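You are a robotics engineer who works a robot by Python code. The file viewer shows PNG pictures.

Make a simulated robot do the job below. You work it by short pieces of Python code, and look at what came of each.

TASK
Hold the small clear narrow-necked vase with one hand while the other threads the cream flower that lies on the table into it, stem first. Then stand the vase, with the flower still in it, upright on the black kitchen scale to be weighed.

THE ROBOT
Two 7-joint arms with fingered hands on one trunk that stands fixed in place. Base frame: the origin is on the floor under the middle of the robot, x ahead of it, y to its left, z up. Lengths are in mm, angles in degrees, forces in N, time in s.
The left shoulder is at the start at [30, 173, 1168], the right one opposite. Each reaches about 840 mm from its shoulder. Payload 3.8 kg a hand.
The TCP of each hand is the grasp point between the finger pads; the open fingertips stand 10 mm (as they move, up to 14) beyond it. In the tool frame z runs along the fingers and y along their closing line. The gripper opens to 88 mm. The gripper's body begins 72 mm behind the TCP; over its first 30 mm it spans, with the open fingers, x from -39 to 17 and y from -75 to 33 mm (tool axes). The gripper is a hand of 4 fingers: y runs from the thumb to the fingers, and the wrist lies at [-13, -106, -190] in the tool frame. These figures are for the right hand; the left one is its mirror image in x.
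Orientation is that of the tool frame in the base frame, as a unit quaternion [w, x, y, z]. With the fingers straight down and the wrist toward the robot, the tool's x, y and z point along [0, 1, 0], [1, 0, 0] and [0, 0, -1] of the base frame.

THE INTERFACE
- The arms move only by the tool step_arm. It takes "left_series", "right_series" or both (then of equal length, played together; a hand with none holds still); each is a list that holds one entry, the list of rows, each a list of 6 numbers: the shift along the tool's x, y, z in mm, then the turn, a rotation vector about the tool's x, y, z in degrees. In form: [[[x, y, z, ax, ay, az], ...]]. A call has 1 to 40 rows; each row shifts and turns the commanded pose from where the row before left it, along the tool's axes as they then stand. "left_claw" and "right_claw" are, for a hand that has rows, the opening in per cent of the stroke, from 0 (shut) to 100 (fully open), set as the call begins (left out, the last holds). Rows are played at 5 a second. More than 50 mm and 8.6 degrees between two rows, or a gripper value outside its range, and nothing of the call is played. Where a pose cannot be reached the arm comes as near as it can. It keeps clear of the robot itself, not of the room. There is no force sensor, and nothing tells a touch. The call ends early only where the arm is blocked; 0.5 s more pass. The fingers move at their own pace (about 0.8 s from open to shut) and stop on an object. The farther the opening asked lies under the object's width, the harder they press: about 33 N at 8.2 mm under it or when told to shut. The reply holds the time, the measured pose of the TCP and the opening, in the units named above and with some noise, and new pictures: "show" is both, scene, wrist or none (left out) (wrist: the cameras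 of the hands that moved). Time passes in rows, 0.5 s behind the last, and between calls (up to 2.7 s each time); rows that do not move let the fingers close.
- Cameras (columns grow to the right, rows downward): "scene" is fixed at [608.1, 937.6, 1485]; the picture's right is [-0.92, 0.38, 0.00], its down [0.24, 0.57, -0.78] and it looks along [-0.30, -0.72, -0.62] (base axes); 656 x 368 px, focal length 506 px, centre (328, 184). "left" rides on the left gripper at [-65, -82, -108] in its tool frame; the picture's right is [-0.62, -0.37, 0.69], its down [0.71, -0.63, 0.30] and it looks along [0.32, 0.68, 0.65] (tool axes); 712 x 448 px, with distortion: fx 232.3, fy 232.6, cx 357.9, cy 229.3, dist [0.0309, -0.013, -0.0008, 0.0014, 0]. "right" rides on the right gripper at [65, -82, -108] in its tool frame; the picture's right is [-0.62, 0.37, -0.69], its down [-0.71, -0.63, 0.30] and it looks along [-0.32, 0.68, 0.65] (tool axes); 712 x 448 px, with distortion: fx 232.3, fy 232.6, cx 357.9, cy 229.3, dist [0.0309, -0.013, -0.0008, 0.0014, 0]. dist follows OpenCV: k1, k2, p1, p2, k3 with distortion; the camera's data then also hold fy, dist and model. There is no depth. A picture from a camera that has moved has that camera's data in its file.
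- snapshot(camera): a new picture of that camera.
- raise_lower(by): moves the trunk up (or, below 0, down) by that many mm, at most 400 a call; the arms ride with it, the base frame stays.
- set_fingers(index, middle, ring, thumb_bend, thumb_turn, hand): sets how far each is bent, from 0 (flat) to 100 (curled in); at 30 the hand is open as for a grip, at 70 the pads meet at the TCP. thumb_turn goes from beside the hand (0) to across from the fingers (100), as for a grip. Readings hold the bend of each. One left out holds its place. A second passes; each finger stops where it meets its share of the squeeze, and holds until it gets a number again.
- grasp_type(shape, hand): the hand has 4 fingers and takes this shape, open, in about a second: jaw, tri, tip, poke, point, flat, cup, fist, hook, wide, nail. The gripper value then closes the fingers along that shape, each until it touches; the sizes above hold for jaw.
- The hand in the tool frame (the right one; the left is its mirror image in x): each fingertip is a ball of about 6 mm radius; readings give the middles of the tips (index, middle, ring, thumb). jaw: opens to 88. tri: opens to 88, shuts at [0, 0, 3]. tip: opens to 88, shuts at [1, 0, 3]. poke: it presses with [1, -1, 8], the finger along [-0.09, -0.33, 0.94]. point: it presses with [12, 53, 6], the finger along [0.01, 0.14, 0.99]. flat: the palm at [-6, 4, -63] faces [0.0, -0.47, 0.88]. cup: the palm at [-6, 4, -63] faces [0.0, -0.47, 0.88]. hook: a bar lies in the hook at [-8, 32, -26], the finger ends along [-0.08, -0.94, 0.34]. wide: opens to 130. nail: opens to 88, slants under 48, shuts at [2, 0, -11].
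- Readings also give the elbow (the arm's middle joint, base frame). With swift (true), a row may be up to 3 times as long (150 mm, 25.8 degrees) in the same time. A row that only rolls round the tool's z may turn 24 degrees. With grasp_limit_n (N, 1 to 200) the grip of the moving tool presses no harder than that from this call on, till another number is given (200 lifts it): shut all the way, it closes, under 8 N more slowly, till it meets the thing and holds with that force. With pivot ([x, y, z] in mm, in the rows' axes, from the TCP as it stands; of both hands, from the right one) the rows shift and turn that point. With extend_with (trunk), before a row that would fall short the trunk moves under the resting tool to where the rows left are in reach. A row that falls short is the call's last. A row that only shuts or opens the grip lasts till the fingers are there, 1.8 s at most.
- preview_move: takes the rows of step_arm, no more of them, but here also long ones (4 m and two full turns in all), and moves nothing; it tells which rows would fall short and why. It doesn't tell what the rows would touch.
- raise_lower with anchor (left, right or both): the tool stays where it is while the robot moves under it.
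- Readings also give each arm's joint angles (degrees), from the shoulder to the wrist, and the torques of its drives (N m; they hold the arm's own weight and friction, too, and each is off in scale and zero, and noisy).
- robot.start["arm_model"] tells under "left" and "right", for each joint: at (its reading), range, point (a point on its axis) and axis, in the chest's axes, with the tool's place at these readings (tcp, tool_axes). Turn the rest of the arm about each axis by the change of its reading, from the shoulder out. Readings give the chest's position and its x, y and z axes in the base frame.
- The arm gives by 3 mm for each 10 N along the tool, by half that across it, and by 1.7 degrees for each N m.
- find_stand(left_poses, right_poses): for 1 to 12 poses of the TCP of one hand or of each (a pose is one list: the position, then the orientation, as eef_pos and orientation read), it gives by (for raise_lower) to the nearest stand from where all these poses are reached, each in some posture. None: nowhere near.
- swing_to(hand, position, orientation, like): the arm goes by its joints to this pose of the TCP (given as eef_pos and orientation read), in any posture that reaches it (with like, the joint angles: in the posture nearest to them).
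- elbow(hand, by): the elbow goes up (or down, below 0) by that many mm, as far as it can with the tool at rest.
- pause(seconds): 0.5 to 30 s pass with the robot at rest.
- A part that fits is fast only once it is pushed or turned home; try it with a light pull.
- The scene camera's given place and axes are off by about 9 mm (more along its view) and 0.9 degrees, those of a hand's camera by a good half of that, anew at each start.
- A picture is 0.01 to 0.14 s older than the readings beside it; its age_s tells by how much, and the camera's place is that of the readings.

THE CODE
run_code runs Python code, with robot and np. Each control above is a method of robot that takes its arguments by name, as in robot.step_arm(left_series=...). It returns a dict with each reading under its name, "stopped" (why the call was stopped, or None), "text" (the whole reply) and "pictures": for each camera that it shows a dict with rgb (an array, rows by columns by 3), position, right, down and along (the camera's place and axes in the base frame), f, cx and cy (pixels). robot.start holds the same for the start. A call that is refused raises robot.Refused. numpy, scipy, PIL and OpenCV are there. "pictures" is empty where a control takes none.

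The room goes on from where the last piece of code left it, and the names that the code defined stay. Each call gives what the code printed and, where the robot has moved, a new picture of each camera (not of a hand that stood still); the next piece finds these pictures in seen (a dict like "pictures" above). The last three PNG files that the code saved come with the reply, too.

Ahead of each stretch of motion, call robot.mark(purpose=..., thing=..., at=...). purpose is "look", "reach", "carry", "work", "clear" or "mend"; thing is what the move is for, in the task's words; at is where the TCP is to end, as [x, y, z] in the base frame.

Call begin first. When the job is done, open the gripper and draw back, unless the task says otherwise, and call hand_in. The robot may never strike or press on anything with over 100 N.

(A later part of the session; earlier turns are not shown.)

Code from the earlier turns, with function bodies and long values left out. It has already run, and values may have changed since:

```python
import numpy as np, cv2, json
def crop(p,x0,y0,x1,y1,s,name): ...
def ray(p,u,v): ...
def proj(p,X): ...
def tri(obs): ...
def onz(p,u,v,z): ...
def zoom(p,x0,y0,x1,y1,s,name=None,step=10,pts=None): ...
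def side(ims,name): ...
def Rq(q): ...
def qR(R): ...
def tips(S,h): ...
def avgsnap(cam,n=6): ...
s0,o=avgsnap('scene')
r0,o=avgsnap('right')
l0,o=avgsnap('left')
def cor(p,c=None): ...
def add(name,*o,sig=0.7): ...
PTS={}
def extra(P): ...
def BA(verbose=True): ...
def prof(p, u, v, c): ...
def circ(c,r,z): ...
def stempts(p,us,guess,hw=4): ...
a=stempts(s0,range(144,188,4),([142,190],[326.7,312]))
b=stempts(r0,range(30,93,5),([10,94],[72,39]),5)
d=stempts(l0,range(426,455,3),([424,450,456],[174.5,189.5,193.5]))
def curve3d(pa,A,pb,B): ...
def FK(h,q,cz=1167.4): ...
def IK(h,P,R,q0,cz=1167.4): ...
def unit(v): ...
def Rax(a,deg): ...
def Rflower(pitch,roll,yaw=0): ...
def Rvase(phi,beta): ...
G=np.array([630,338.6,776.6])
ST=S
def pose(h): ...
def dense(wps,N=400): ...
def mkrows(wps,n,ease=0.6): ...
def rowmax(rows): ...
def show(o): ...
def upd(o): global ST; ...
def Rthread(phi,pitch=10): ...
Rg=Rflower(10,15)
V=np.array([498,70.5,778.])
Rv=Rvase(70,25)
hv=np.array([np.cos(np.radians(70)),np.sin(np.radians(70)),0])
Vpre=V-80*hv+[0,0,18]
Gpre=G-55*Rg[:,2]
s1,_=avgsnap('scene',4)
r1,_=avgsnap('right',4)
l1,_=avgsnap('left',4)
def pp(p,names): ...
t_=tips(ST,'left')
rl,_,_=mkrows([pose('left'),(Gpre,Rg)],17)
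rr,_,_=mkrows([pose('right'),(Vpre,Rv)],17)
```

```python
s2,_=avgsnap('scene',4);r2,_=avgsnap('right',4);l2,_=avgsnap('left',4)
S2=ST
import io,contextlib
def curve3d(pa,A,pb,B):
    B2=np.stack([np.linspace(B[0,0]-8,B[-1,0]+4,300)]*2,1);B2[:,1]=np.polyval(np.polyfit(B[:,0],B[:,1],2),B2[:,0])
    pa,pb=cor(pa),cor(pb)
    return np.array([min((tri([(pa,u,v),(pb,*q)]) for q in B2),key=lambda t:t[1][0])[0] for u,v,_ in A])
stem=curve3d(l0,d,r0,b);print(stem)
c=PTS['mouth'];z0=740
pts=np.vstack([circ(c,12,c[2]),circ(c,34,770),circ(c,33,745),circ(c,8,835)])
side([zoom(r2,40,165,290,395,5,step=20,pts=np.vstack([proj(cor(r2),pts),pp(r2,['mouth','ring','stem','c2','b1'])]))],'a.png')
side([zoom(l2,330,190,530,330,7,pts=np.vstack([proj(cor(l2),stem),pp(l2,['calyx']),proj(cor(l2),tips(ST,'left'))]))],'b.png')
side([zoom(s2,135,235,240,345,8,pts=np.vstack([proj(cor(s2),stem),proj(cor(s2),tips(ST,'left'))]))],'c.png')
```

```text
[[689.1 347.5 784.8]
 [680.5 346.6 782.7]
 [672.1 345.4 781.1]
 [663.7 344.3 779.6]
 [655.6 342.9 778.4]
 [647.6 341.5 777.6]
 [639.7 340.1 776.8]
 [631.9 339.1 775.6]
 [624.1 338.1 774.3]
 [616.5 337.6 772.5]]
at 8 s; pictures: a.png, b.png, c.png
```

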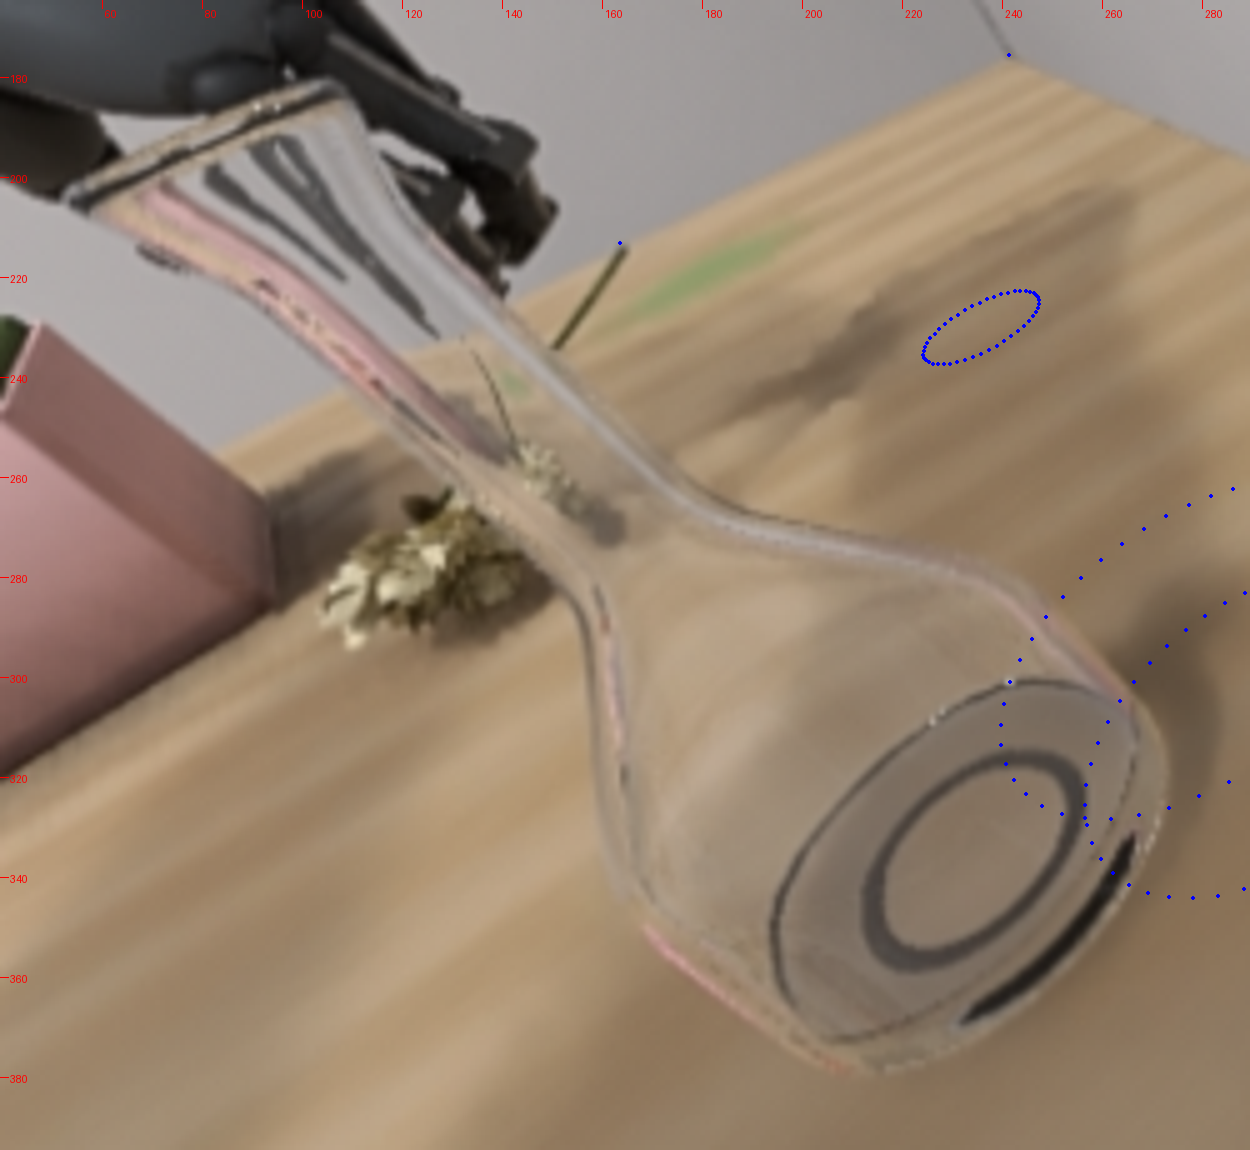

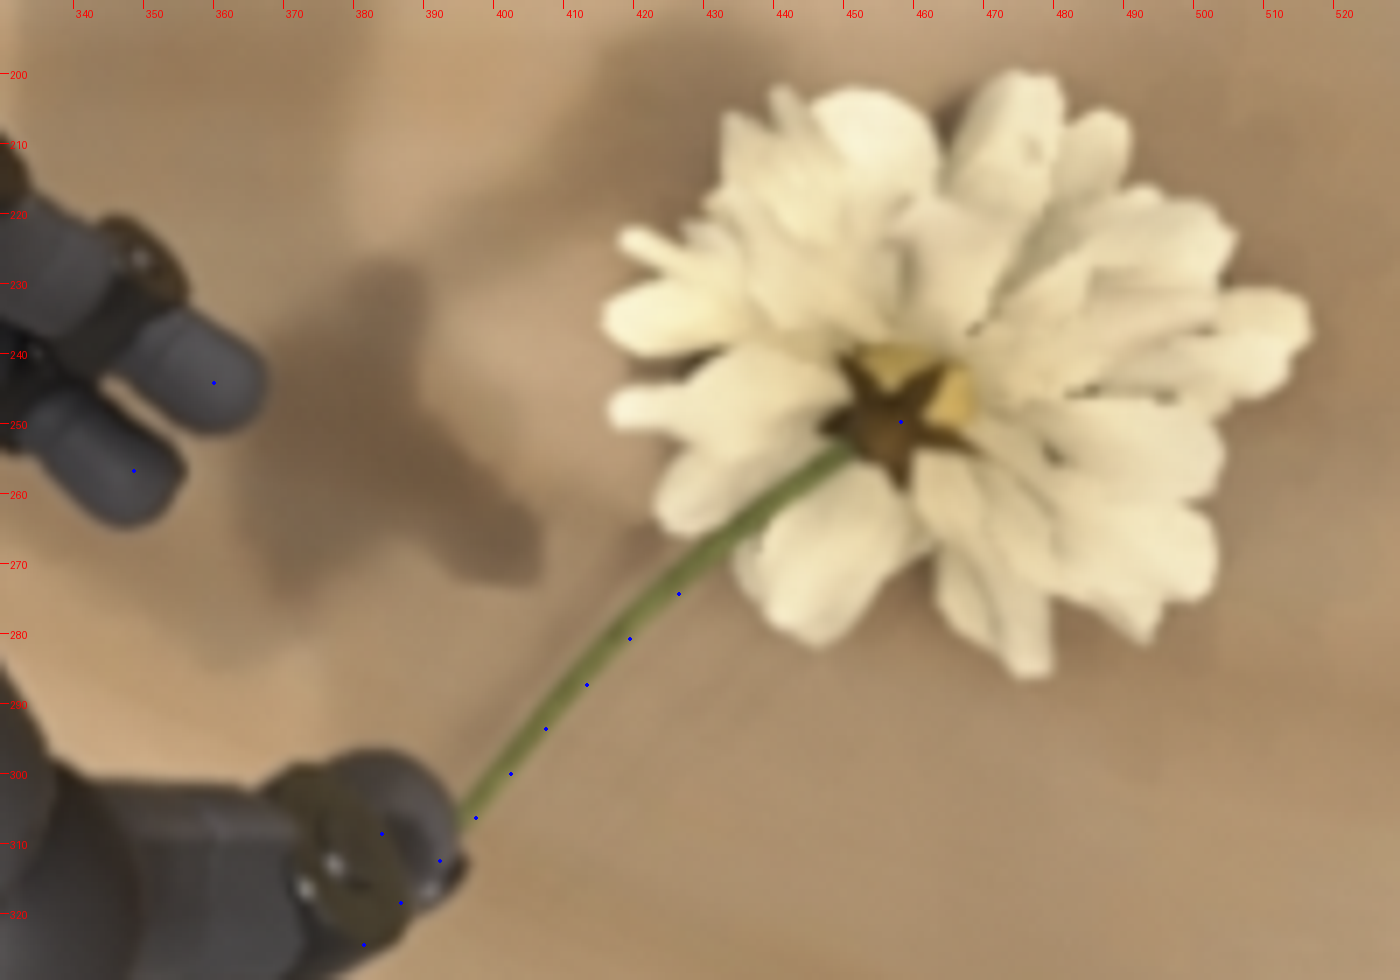

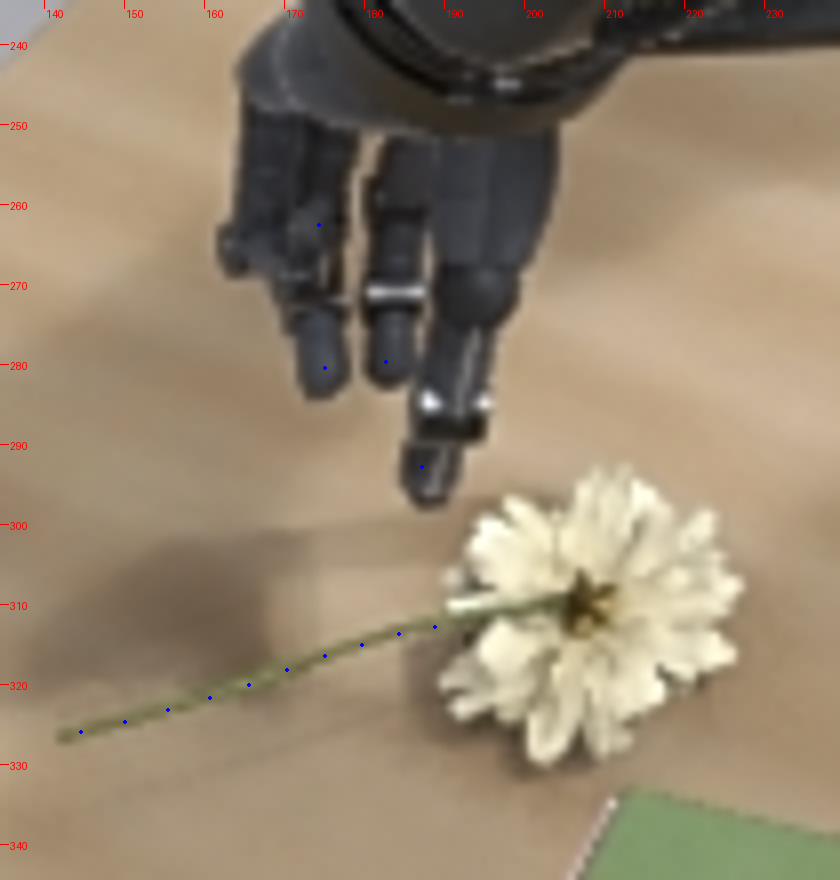

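```python
print('pred',pp(r2,['mouth','ring']),pp(l2,['ring']),pp(s2,['mouth','ring']))
print('ring now',onz(cor(r2),234.5,336.5,745),onz(cor(r2),234.5,336.5,742))
o_,d_=ray(cor(r2),81,193.5);print(o_,d_)
zoom(s2,190,130,290,245,7,'a.png',pts=pp(s2,['mouth','ring']))
zoom(l2,320,0,430,50,9,'b.png',pts=pp(l2,['ring']))
# replay of the right path
_,Pp,Rp=mkrows([(np.array([522.7,-31.5,931.5]),Rq([0,.707,.707,0])),(Vpre,Rv)],17)
for p_,r_ in zip(Pp,Rp):
    t_=p_+r_.apply([[5,49,2],[0,-50,1],[65,-82,-108],[10,0,-72]])
    print(p_.round(0),t_.round(0).tolist())
```

```text
pred [[179.19609939 151.9309342 ]
 [291.67134708 307.76889815]] [[346.80696683 -20.55673694]] [[215.2609373  159.67901767]
 [223.3380735  212.84554984]]
ring now [475. 118. 745.] [476.9 121.  742. ]
[372.67556383 -40.80197884 903.83075356] [ 0.54156607  0.83586862 -0.08960938]
[523. -32. 932.] [[572.0, -26.0, 930.0], [473.0, -32.0, 930.0], [441.0, 33.0, 1040.0], [523.0, -22.0, 1004.0]]
[521. -31. 928.] [[570.0, -26.0, 926.0], [471.0, -30.0, 926.0], [439.0, 32.0, 1037.0], [521.0, -23.0, 1000.0]]
[519. -30. 922.] [[568.0, -26.0, 921.0], [469.0, -29.0, 921.0], [437.0, 29.0, 1034.0], [518.0, -25.0, 995.0]]
[517. -28. 916.] [[566.0, -25.0, 916.0], [467.0, -26.0, 914.0], [434.0, 25.0, 1030.0], [515.0, -28.0, 989.0]]
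[514. -27. 908.] [[563.0, -24.0, 909.0], [464.0, -24.0, 906.0], [431.0, 21.0, 1024.0], [511.0, -31.0, 981.0]]
[510. -25. 899.] [[560.0, -24.0, 901.0], [461.0, -21.0, 897.0], [427.0, 16.0, 1018.0], [507.0, -34.0, 971.0]]
[507. -23. 890.] [[556.0, -23.0, 892.0], [457.0, -18.0, 887.0], [422.0, 10.0, 1010.0], [502.0, -38.0, 961.0]]
[503. -21. 880.] [[552.0, -22.0, 882.0], [453.0, -14.0, 876.0], [417.0, 4.0, 1001.0], [497.0, -42.0, 949.0]]
[499. -19. 869.] [[548.0, -22.0, 872.0], [450.0, -11.0, 866.0], [412.0, -3.0, 991.0], [491.0, -46.0, 936.0]]
[495. -17. 858.] [[544.0, -21.0, 862.0], [446.0, -7.0, 855.0], [406.0, -9.0, 980.0], [485.0, -49.0, 923.0]]
[491. -15. 848.] [[539.0, -21.0, 852.0], [442.0, -4.0, 845.0], [400.0, -15.0, 968.0], [479.0, -52.0, 909.0]]
[487. -13. 838.] [[535.0, -20.0, 842.0], [438.0, -0.0, 835.0], [395.0, -21.0, 956.0], [474.0, -55.0, 896.0]]
[483. -11. 828.] [[531.0, -19.0, 832.0], [435.0, 3.0, 826.0], [389.0, -27.0, 944.0], [468.0, -57.0, 882.0]]
[480.  -9. 819.] [[528.0, -19.0, 824.0], [432.0, 6.0, 817.0], [384.0, -32.0, 933.0], [463.0, -59.0, 870.0]]
[477.  -8. 812.] [[525.0, -19.0, 816.0], [429.0, 8.0, 810.0], [379.0, -35.0, 923.0], [459.0, -60.0, 859.0]]
[474.  -6. 805.] [[522.0, -18.0, 809.0], [427.0, 10.0, 804.0], [375.0, -39.0, 914.0], [455.0, -61.0, 849.0]]
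[472.  -5. 800.] [[520.0, -18.0, 804.0], [425.0, 12.0, 799.0], [372.0, -41.0, 906.0], [452.0, -62.0, 841.0]]
[471.  -5. 796.] [[518.0, -18.0, 800.0], [424.0, 13.0, 796.0], [370.0, -43.0, 901.0], [450.0, -62.0, 835.0]]
at 8 s; pictures: a.png, b.png
```

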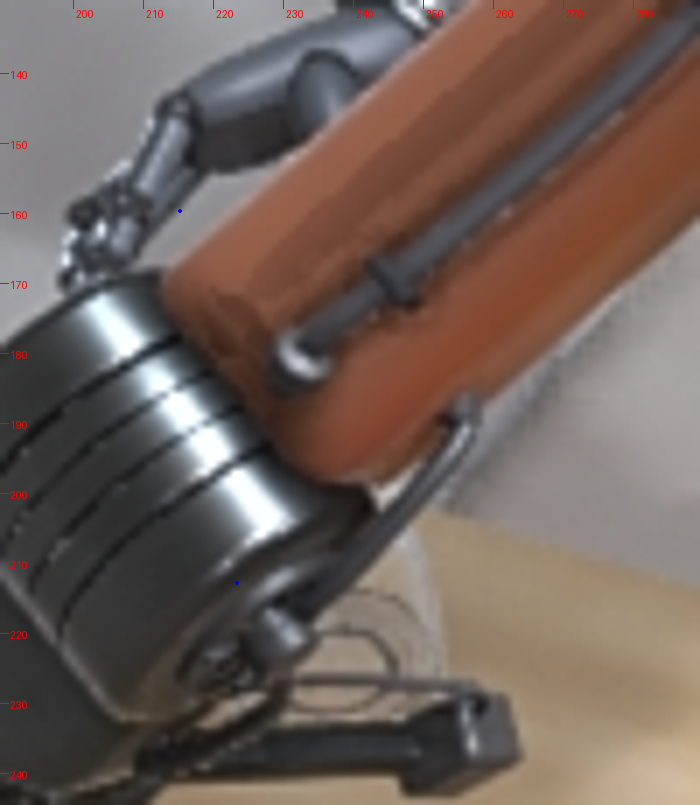

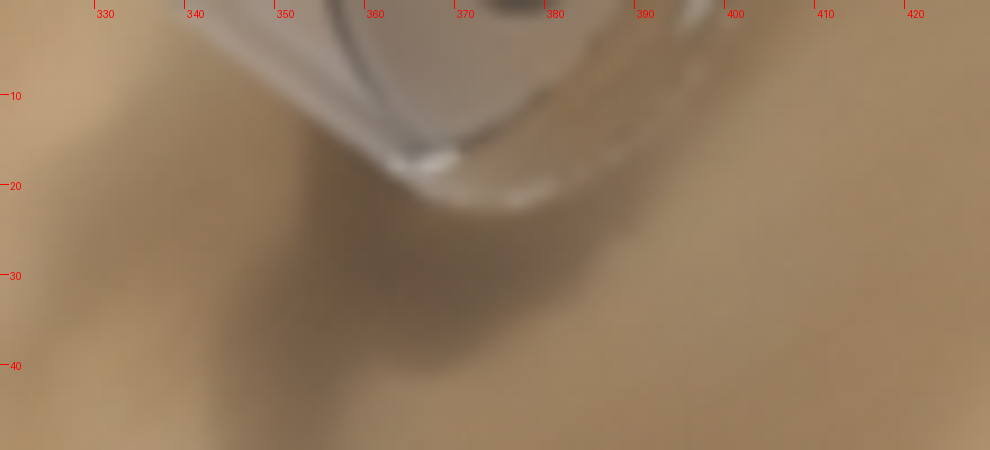

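```python
add('ring2',(r2,234.5,336.5),sig=2);add('ring2',(s2,237.7,225.2),sig=1);add('mouth2',(r2,82,192.5),sig=2)
add('stem',(r2,164.5,213.8),sig=1);add('c2',(r2,241.5,176.3));add('calyx',(l2,456,252),sig=2.5)
t_=tips(S2,'left')
for X,uv in zip(t_[[0,1,3]],[(174.7+8,280),(174.7,280.7),(188,293.5)]): add(X,(s2,*uv),sig=1)
add(t_[0],(l2,360.3,244.3),sig=1.2);add(t_[1],(l2,348,257.3),sig=1.2)
PTS['mouth2']=np.array([475,118,890.])
def extra(P): return [(P['c1'][2]-P['c2'][2])/0.5,(P['b1'][2]-P['b2'][2])/0.7,*(P['mouth'][:2]-P['ring'][:2])/0.5,*(P['mouth2'][:2]-P['ring2'][:2])/1.0,(P['mouth2'][2]-P['mouth'][2])/0.5,(P['ring2'][2]-P['ring'][2])/1.5]
BA()
c=PTS['mouth2']
pts=np.vstack([circ(c,12,c[2]),circ(c,34,770),circ(c,32,742),circ(c,8,835)])
zoom(r2,40,165,290,395,5,'a.png',step=20,pts=proj(cor(r2),pts))
stem=curve3d(l0,d,r0,b)
e=stempts(l2,range(400,436,4),([396,420,445],[305,277,257]),7);print(e.round(1).T)
print(stem,curve3d(l2,e,s0,a),sep='\n')
side([zoom(l2,320,0,430,50,7,pts=proj(cor(l2),pts)),zoom(s2,205,185,275,245,9,pts=proj(cor(s2),pts))],'b.png')
```

```text
scene [-7.46 -7.44 -3.69  0.21  0.62 -0.66] [2.6  2.52 2.61 0.17 0.17 0.15]
left [-0.48 -0.53  1.74 -0.08  0.6   0.38] [0.66 0.69 1.24 0.15 0.16 0.12]
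right [-2.69 -4.13  1.01  0.27  0.02 -0.01] [0.79 0.8  1.33 0.15 0.17 0.15]
b1 [589.9 435.3 829.4] [1.1 0.9 1.3]
b2 [506.6 498.4 829.5] [1.1 1.1 1.4]
c1 [538.7 -60.3 738.4] [1.1 1.6 1.9]
c2 [960.8 362.6 738.4] [3.3 1.6 1.9]
calyx [586.5 338.3 768.4] [1.4 1.1 2.1]
disp [265.1 491.8 757.5] [1.4 1.1 2.4]
mouth [497.   70.5 887.9] [0.8 0.9 1.2]
mouth2 [477.  119.3 887.7] [1.6 2.1 1.2]
red [350.5 533.3 752.4] [1.3 1.2 2.3]
ring [496.7  70.7 744. ] [0.9 1.  1.6]
ring2 [476.8 119.5 743.7] [1.5 2.  1.6]
stem [694.2 348.2 785.6] [1.2 0.9 1.3]
rms 0.51 []
[[400.  404.  408.  412.  416.  420.  424.  428.  432. ]
 [300.3 295.6 290.4 285.7 281.4 276.4 272.7 271.7 269. ]
 [  4.9   5.    5.3   5.1   4.9   4.5   5.3   7.5   6.9]]
[[689.3 348.  784.5]
 [680.5 347.1 782.5]
 [672.1 345.9 780.9]
 [663.7 344.7 779.4]
 [655.6 343.4 778.3]
 [647.6 341.9 777.4]
 [639.7 340.5 776.6]
 [631.9 339.5 775.4]
 [624.1 338.6 774.1]
 [616.5 338.  772.4]]
[[651.1 340.1 776.3]
 [645.  339.3 775.6]
 [639.2 338.  774.4]
 [633.6 337.1 773.6]
 [628.  336.5 773.1]
 [622.6 335.5 772.2]
 [617.8 335.2 771.9]
 [616.9 335.3 770.1]
 [615.9 334.3 767.1]]
at 8 s; pictures: a.png, b.png
```

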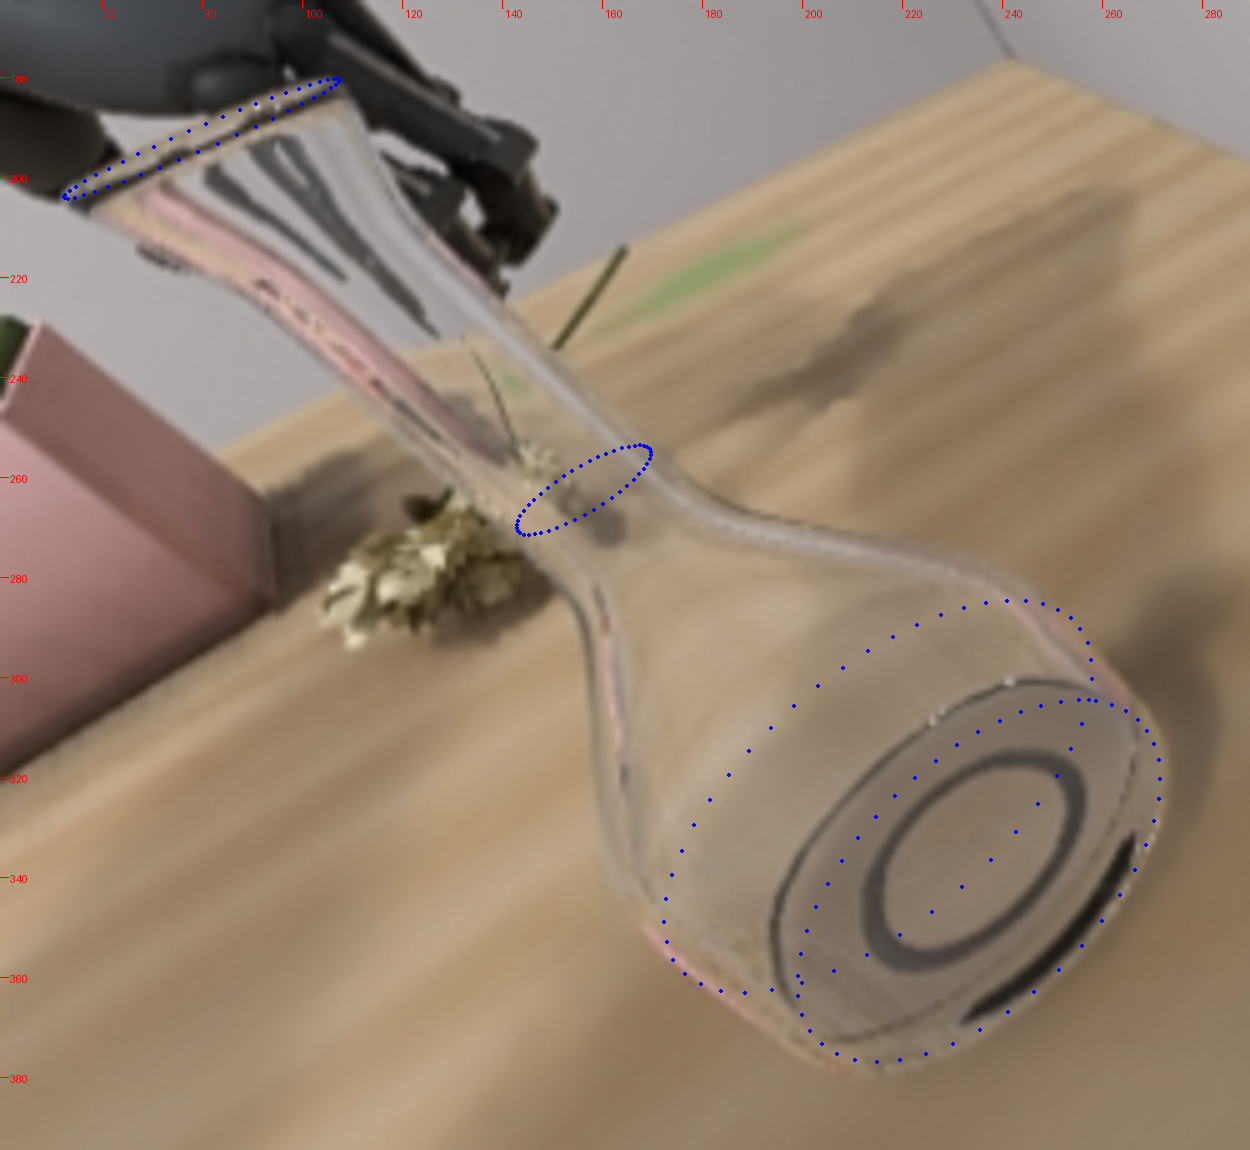

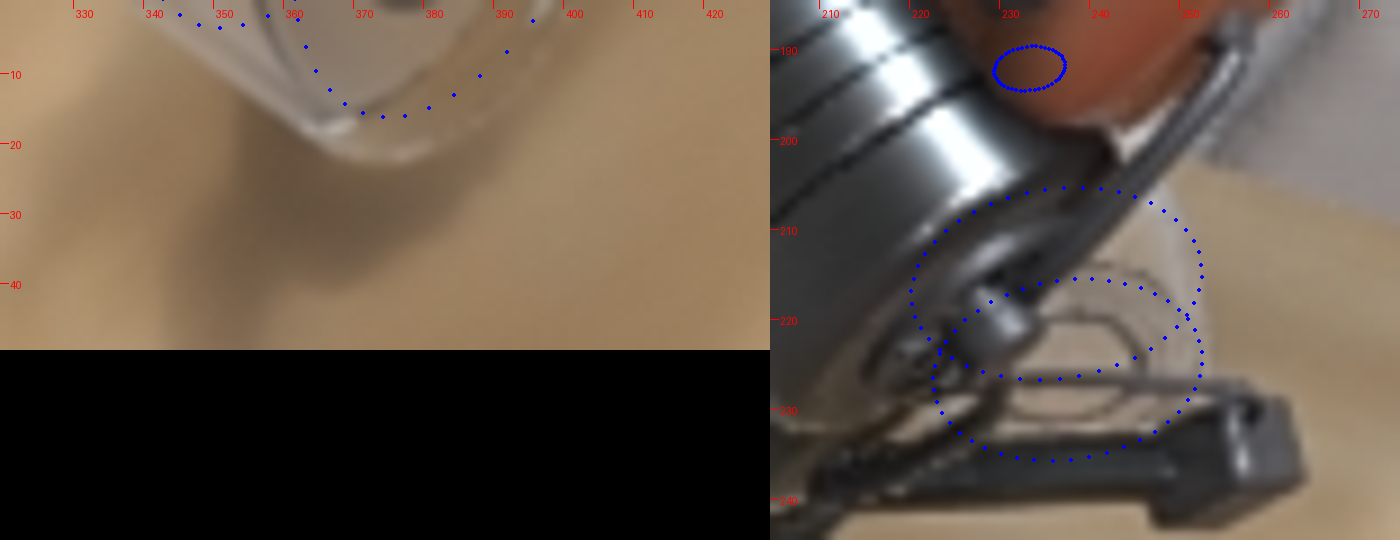

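```python
# stem: least-squares crossing of the four views' planes at x=627
def plane(p,A):
    p=cor(p);A=np.array(A);o,d1=ray(p,*A[0]);_,d2=ray(p,*A[1]);n=unit(np.cross(d1,d2));return n,n@o
def near(p,A,X):
    u=proj(cor(p),X)[0][0];cf=np.polyfit(A[:,0],A[:,1],2);return [(u-3,np.polyval(cf,u-3)),(u+3,np.polyval(cf,u+3))]
X0=np.array([627,338.5,774.5]);A_=[[1e2,0,0]];b_=[627e2]
for p_,A in [(l0,d),(r0,b),(s0,a[:-1]),(l2,e[:7])]:
    n,k=plane(p_,near(p_,A,X0));w=1/(0.8+np.linalg.norm(p_['position']-X0)/500);A_.append(n*w);b_.append(k*w);print(n.round(2),round(k-n@X0,1))
Xs=np.linalg.lstsq(np.array(A_),np.array(b_),rcond=None)[0];print(Xs)
G=Xs-1.5*Rg[:,2]
V=np.array([477,120,774.]);Rv=Rvase(82,25);hv=np.array([np.cos(np.radians(82)),np.sin(np.radians(82)),0])
rl,_,_=mkrows([pose('left'),(G,Rg)],10);rr,Pp,_=mkrows([pose('right'),(V-58*hv+[0,0,5],Rv),(V,Rv)],10)
print(rowmax(rl),rowmax(rr),Pp.round(0))
pv=robot.preview_move(left_series=[rl],right_series=[rr])['text'];print(pv)
if 'every row' in pv:
    robot.mark(purpose='reach',thing='small clear vase (right hand), stem of the cream flower (left hand)',at=V.tolist())
    upd(robot.step_arm(left_series=[rl],right_series=[rr],left_claw=30,right_claw=100))
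```

```text
[-0.12  0.98 -0.13] 0.6
[ 0.19 -0.82 -0.54] -0.4
[-0.1   0.76 -0.64] -1.8
[-0.1   0.97 -0.22] -1.8
[626.99999966 337.79113463 776.61661419]
(np.float64(7.1), np.float64(0.0)) (np.float64(16.9), np.float64(3.0)) [[470.  -5. 797.]
 [469.   1. 794.]
 [469.  12. 791.]
 [469.  25. 787.]
 [469.  40. 783.]
 [469.  57. 780.]
 [469.  73. 778.]
 [471.  89. 776.]
 [473. 102. 775.]
 [476. 113. 774.]
 [477. 120. 774.]]
every row is in reach
left fingertips at the last pose, as now bent (base frame): [[624.0, 315.0, 767.0], [637.0, 315.0, 771.0], [631.0, 331.0, 828.0], [621.0, 360.0, 782.0]]
right fingertips at the last pose, as now bent (base frame): [[527.0, 117.0, 778.0], [527.0, 112.0, 765.0], [526.0, 104.0, 754.0], [428.0, 128.0, 774.0]]
t 10.4 stopped None chest [0.6, 0.0, 1037.5]
left [625.9, 337.3, 778.3] [-0.144, 0.974, 0.069, 0.16] open 26.6 bend [58.0, 58.0, 95.0, 58.0, 100.0] 
  q [24.1, 59.9, 4.8, 58.9, 5.7, 43.0, -117.9] elbow [303.5, 328.4, 1117.0] 
  tips [[-6.7, 19.3, 3.8], [6.5, 18.7, 3.0], [20.4, -5.5, -47.3], [-0.2, -20.4, 1.5]] 
  tau [-6.13, -18.83, 1.66, -4.11, 0.35, 0.0, -0.07]
right [476.3, 120.5, 773.9] [-0.353, 0.637, 0.554, 0.405] open 87.8 bend [30.0, 30.0, 30.0, 30.0, 97.0] 
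  q [-33.4, 75.4, -23.3, 114.7, -18.8, -71.4, 78.9] elbow [305.9, -33.5, 1138.8] 
  tips [[4.3, 49.4, 2.1], [-8.6, 49.8, 3.6], [-22.4, 50.0, -0.1], [0.6, -49.8, 0.2]] 
  tau [-5.26, -11.55, -0.1, -0.92, 0.06, -0.8, -0.09]
at 10 s; pictures: scene, right, left
```

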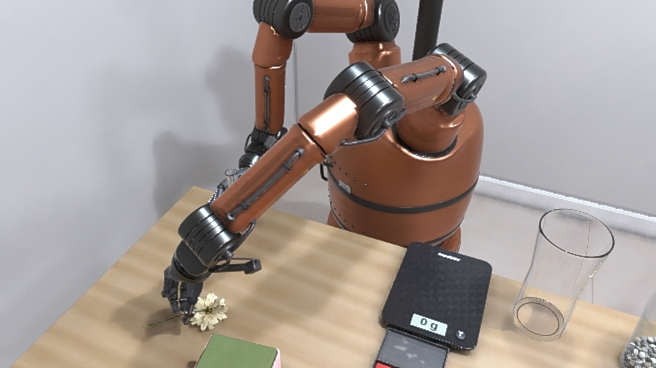

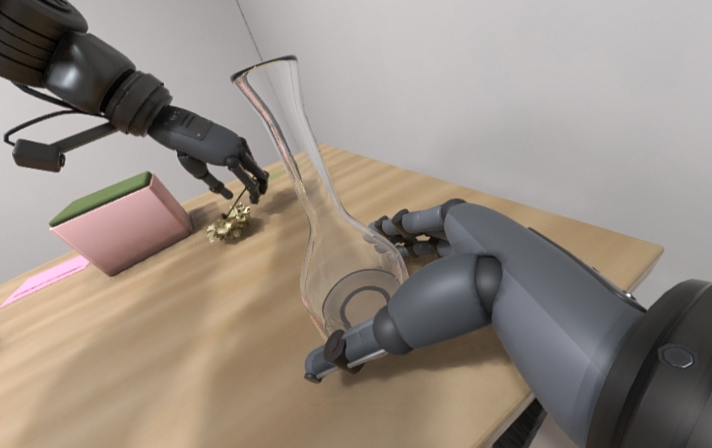

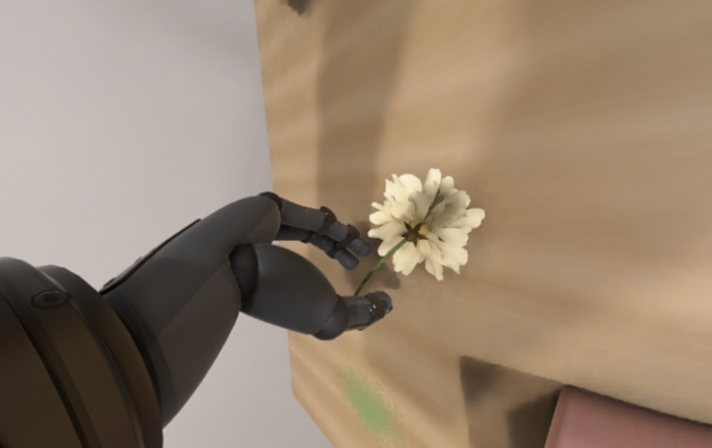

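```python
s3,_=avgsnap('scene',4);r3,_=avgsnap('right',4);l3,_=avgsnap('left',4);S3=ST
c=PTS['mouth2']
pts=np.vstack([circ(c,12,c[2]),circ(c,34,770),circ(c,34,745),circ(c,8,835)])
zoom(r3,190,40,430,385,4,'a.png',step=20,pts=np.vstack([proj(cor(r3),pts),proj(cor(r3),stem)]))
P_,R_=pose('left')
ln=np.array([P_+R_@[x,0,3] for x in (-14,-7,0,7,14)])
zoom(l3,330,190,460,330,8,'b.png',pts=np.vstack([proj(cor(l3),ln),proj(cor(l3),tips(ST,'left'))]))
side([zoom(s3,135,270,240,345,8,pts=np.vstack([proj(cor(s3),ln),proj(cor(s3),tips(ST,'left'))])),zoom(r3,195,165,285,250,9,pts=np.vstack([proj(cor(r3),ln),proj(cor(r3),tips(ST,'left'))]))],'c.png')
```

```text
at 10 s; pictures: a.png, b.png, c.png
```

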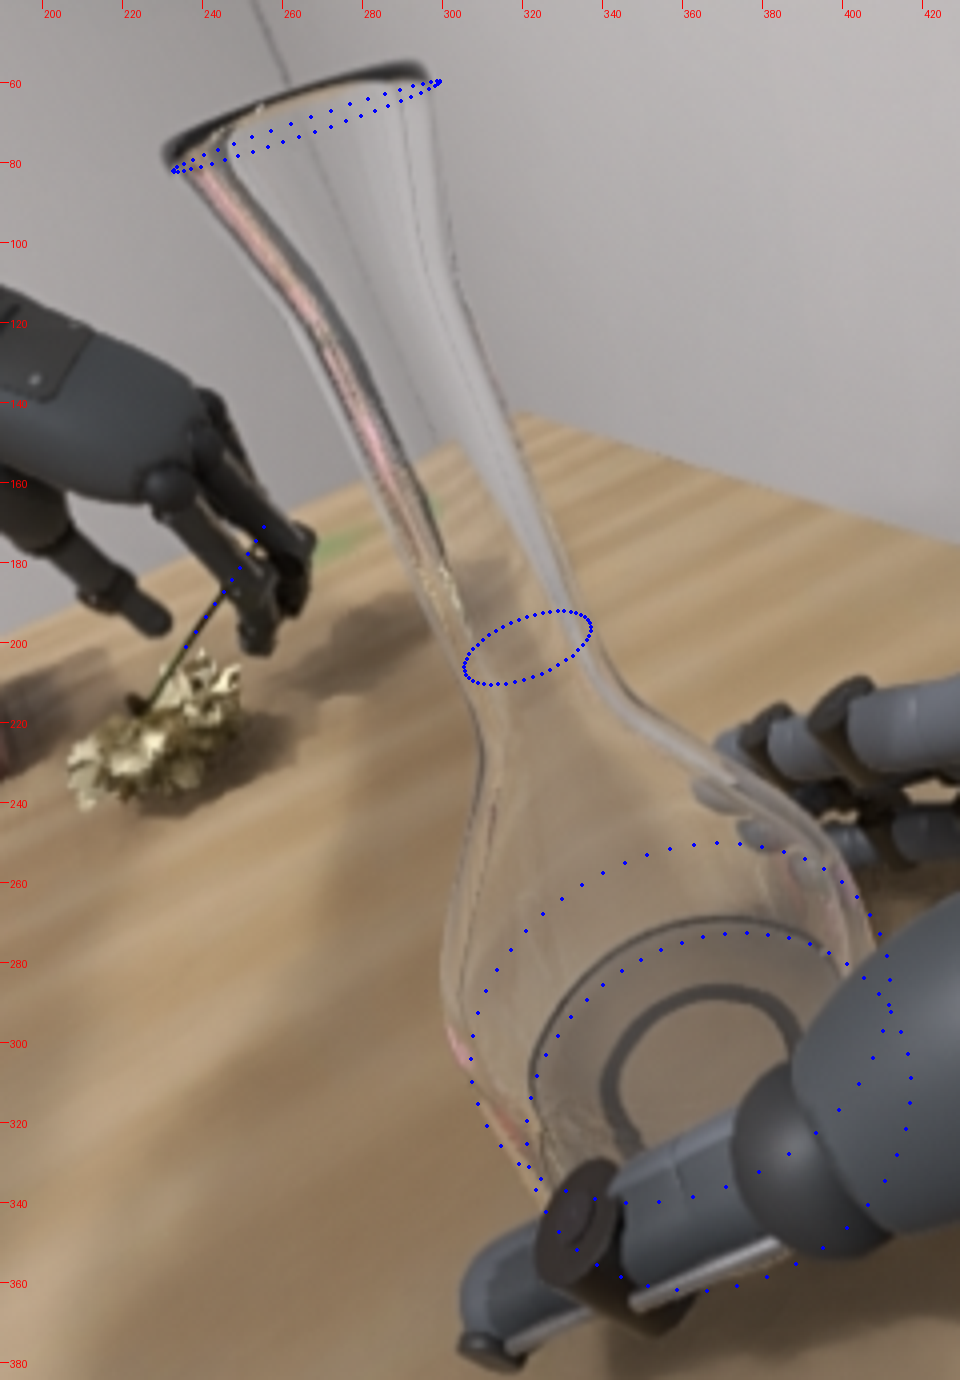

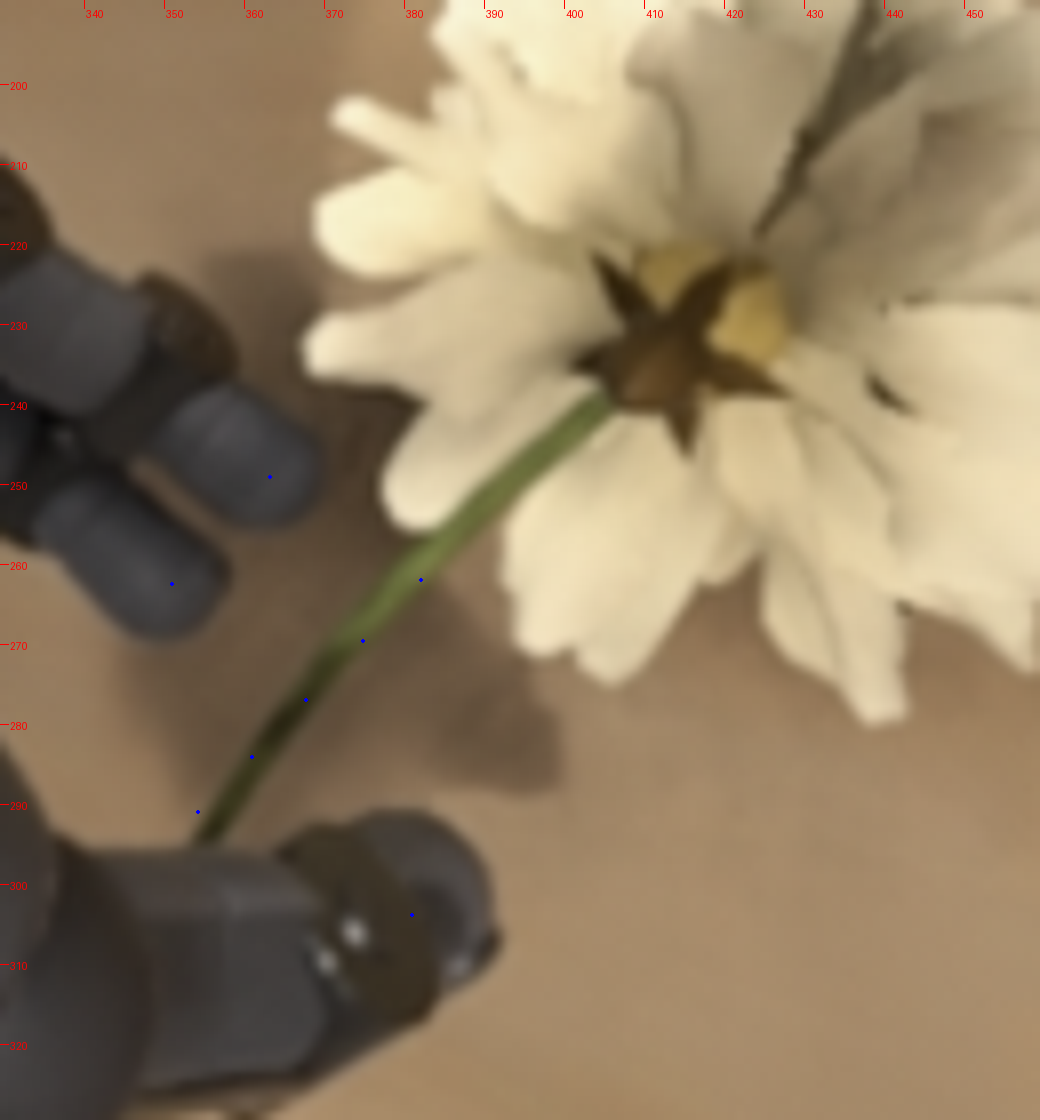

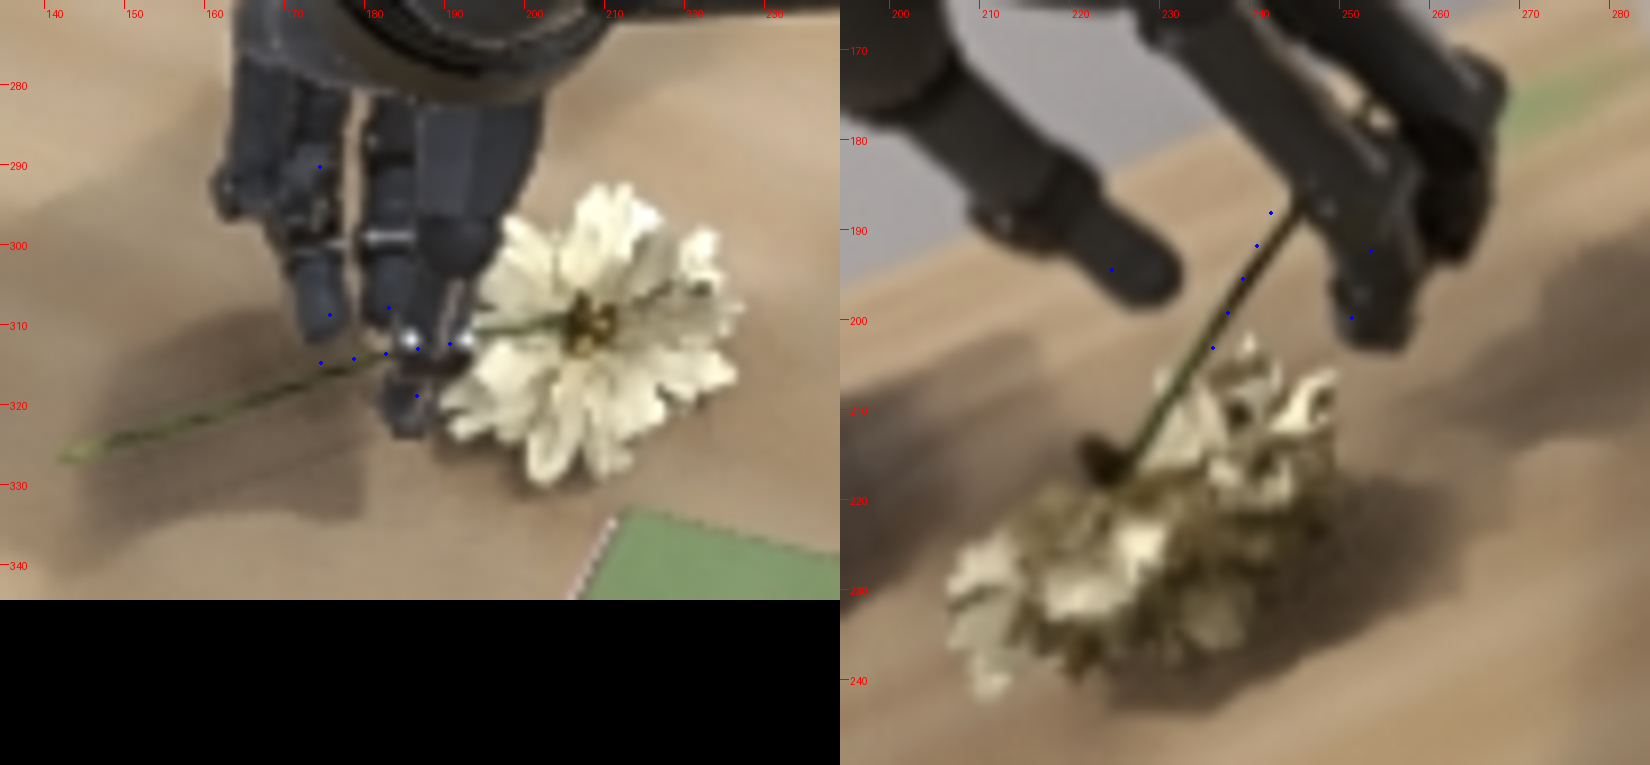

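```python
robot.mark(purpose='reach',thing='small clear vase',at=V.tolist())
upd(robot.step_arm(right_series=[[[0,0,0,0,0,0]]],right_claw=0,grasp_limit_n=15))
robot.mark(purpose='reach',thing='stem of the cream flower',at=G.round(0).tolist())
upd(robot.step_arm(left_series=[[[0,0,1.2,0,0,0]]+[[0,0,0,0,0,0]]*4],left_claw=0,grasp_limit_n=6))
```

```text
t 12.3 stopped None chest [0.6, 0.0, 1037.5]
left [625.9, 337.3, 778.5] [-0.144, 0.974, 0.069, 0.16] open 26.6 bend [58.0, 58.0, 95.0, 58.0, 100.0] 
  q [24.1, 59.8, 4.8, 59.0, 5.7, 43.0, -117.9] elbow [303.5, 328.4, 1117.0] 
  tips [[-6.7, 19.3, 3.8], [6.5, 18.7, 3.0], [20.4, -5.5, -47.3], [-0.2, -20.4, 1.5]] 
  tau [-6.21, -18.44, 1.61, -4.46, 0.33, 0.04, -0.02]
right [476.1, 120.4, 774.2] [-0.352, 0.636, 0.554, 0.405] open 59.7 bend [44.0, 43.0, 43.0, 43.0, 99.0] 
  q [-33.5, 75.3, -23.3, 114.8, -18.8, -71.5, 78.8] elbow [305.9, -33.5, 1138.8] 
  tips [[5.2, 33.0, 4.7], [-9.6, 36.1, 2.7], [-23.1, 36.8, -0.1], [1.1, -36.6, 3.4]] 
  tau [-4.79, -11.73, -0.35, -1.13, 0.13, -0.66, -0.05]
t 13.8 stopped None chest [0.6, 0.0, 1037.5]
left [627.0, 338.2, 777.5] [-0.144, 0.974, 0.069, 0.16] open 0.0 bend [71.0, 71.0, 96.0, 69.0, 100.0] 
  q [24.2, 60.0, 4.8, 58.8, 5.7, 42.9, -118.0] elbow [303.0, 330.1, 1120.3] 
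  tips [[-6.8, 2.1, 2.8], [7.3, 4.2, 3.0], [20.8, -5.9, -48.2], [-0.4, -6.4, 2.8]] 
  tau [-6.01, -18.64, 1.47, -4.31, 0.34, 0.02, -0.1]
right [476.2, 120.4, 774.2] [-0.353, 0.636, 0.555, 0.404] open 60.1 bend [44.0, 43.0, 43.0, 43.0, 99.0] 
  q [-33.5, 75.3, -23.3, 114.8, -18.8, -71.5, 78.8] elbow [305.9, -33.5, 1138.8] 
  tips [[5.2, 33.0, 4.7], [-9.6, 36.1, 2.7], [-23.1, 36.8, -0.1], [1.1, -36.6, 3.4]] 
  tau [-4.75, -11.65, -0.31, -1.14, 0.12, -0.62, -0.07]
at 14 s; pictures: scene, right, left
```

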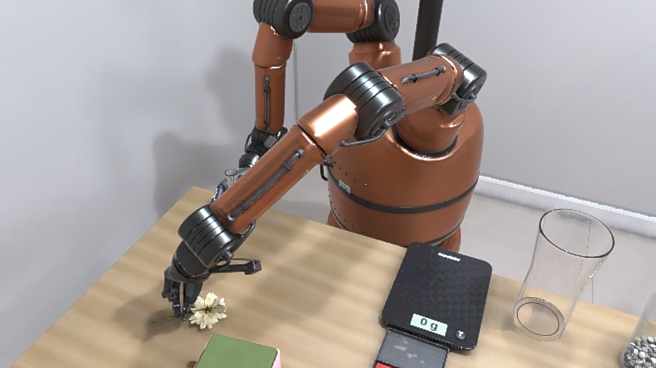

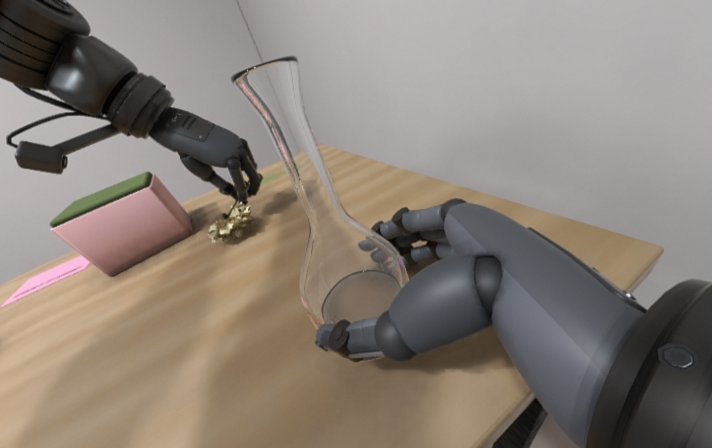

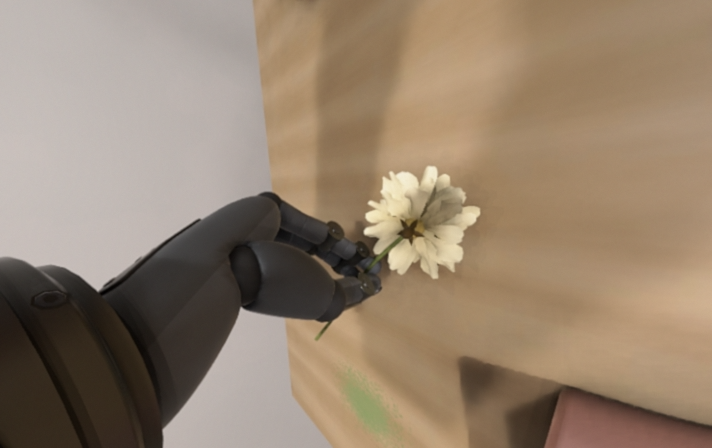

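```python
s4,_=avgsnap('scene',4);r4,_=avgsnap('right',4);l4,_=avgsnap('left',4);S4=ST
P_,R_=pose('left')
ln=np.array([P_+R_@[x,0,3] for x in (-14,-7,0,7,14)])
zoom(l4,300,200,430,350,8,'b.png',pts=np.vstack([proj(cor(l4),ln),proj(cor(l4),tips(ST,'left'))]))
side([zoom(s4,135,270,240,345,8,pts=np.vstack([proj(cor(s4),tips(ST,'left'))])),zoom(r4,195,165,285,250,9,pts=np.vstack([proj(cor(r4),tips(ST,'left'))]))],'c.png')
side([zoom(r3,220,40,430,385,3,step=20),zoom(r4,220,40,430,385,3,step=20)],'a.png')
```

```text
at 14 s; pictures: b.png, c.png, a.png
```

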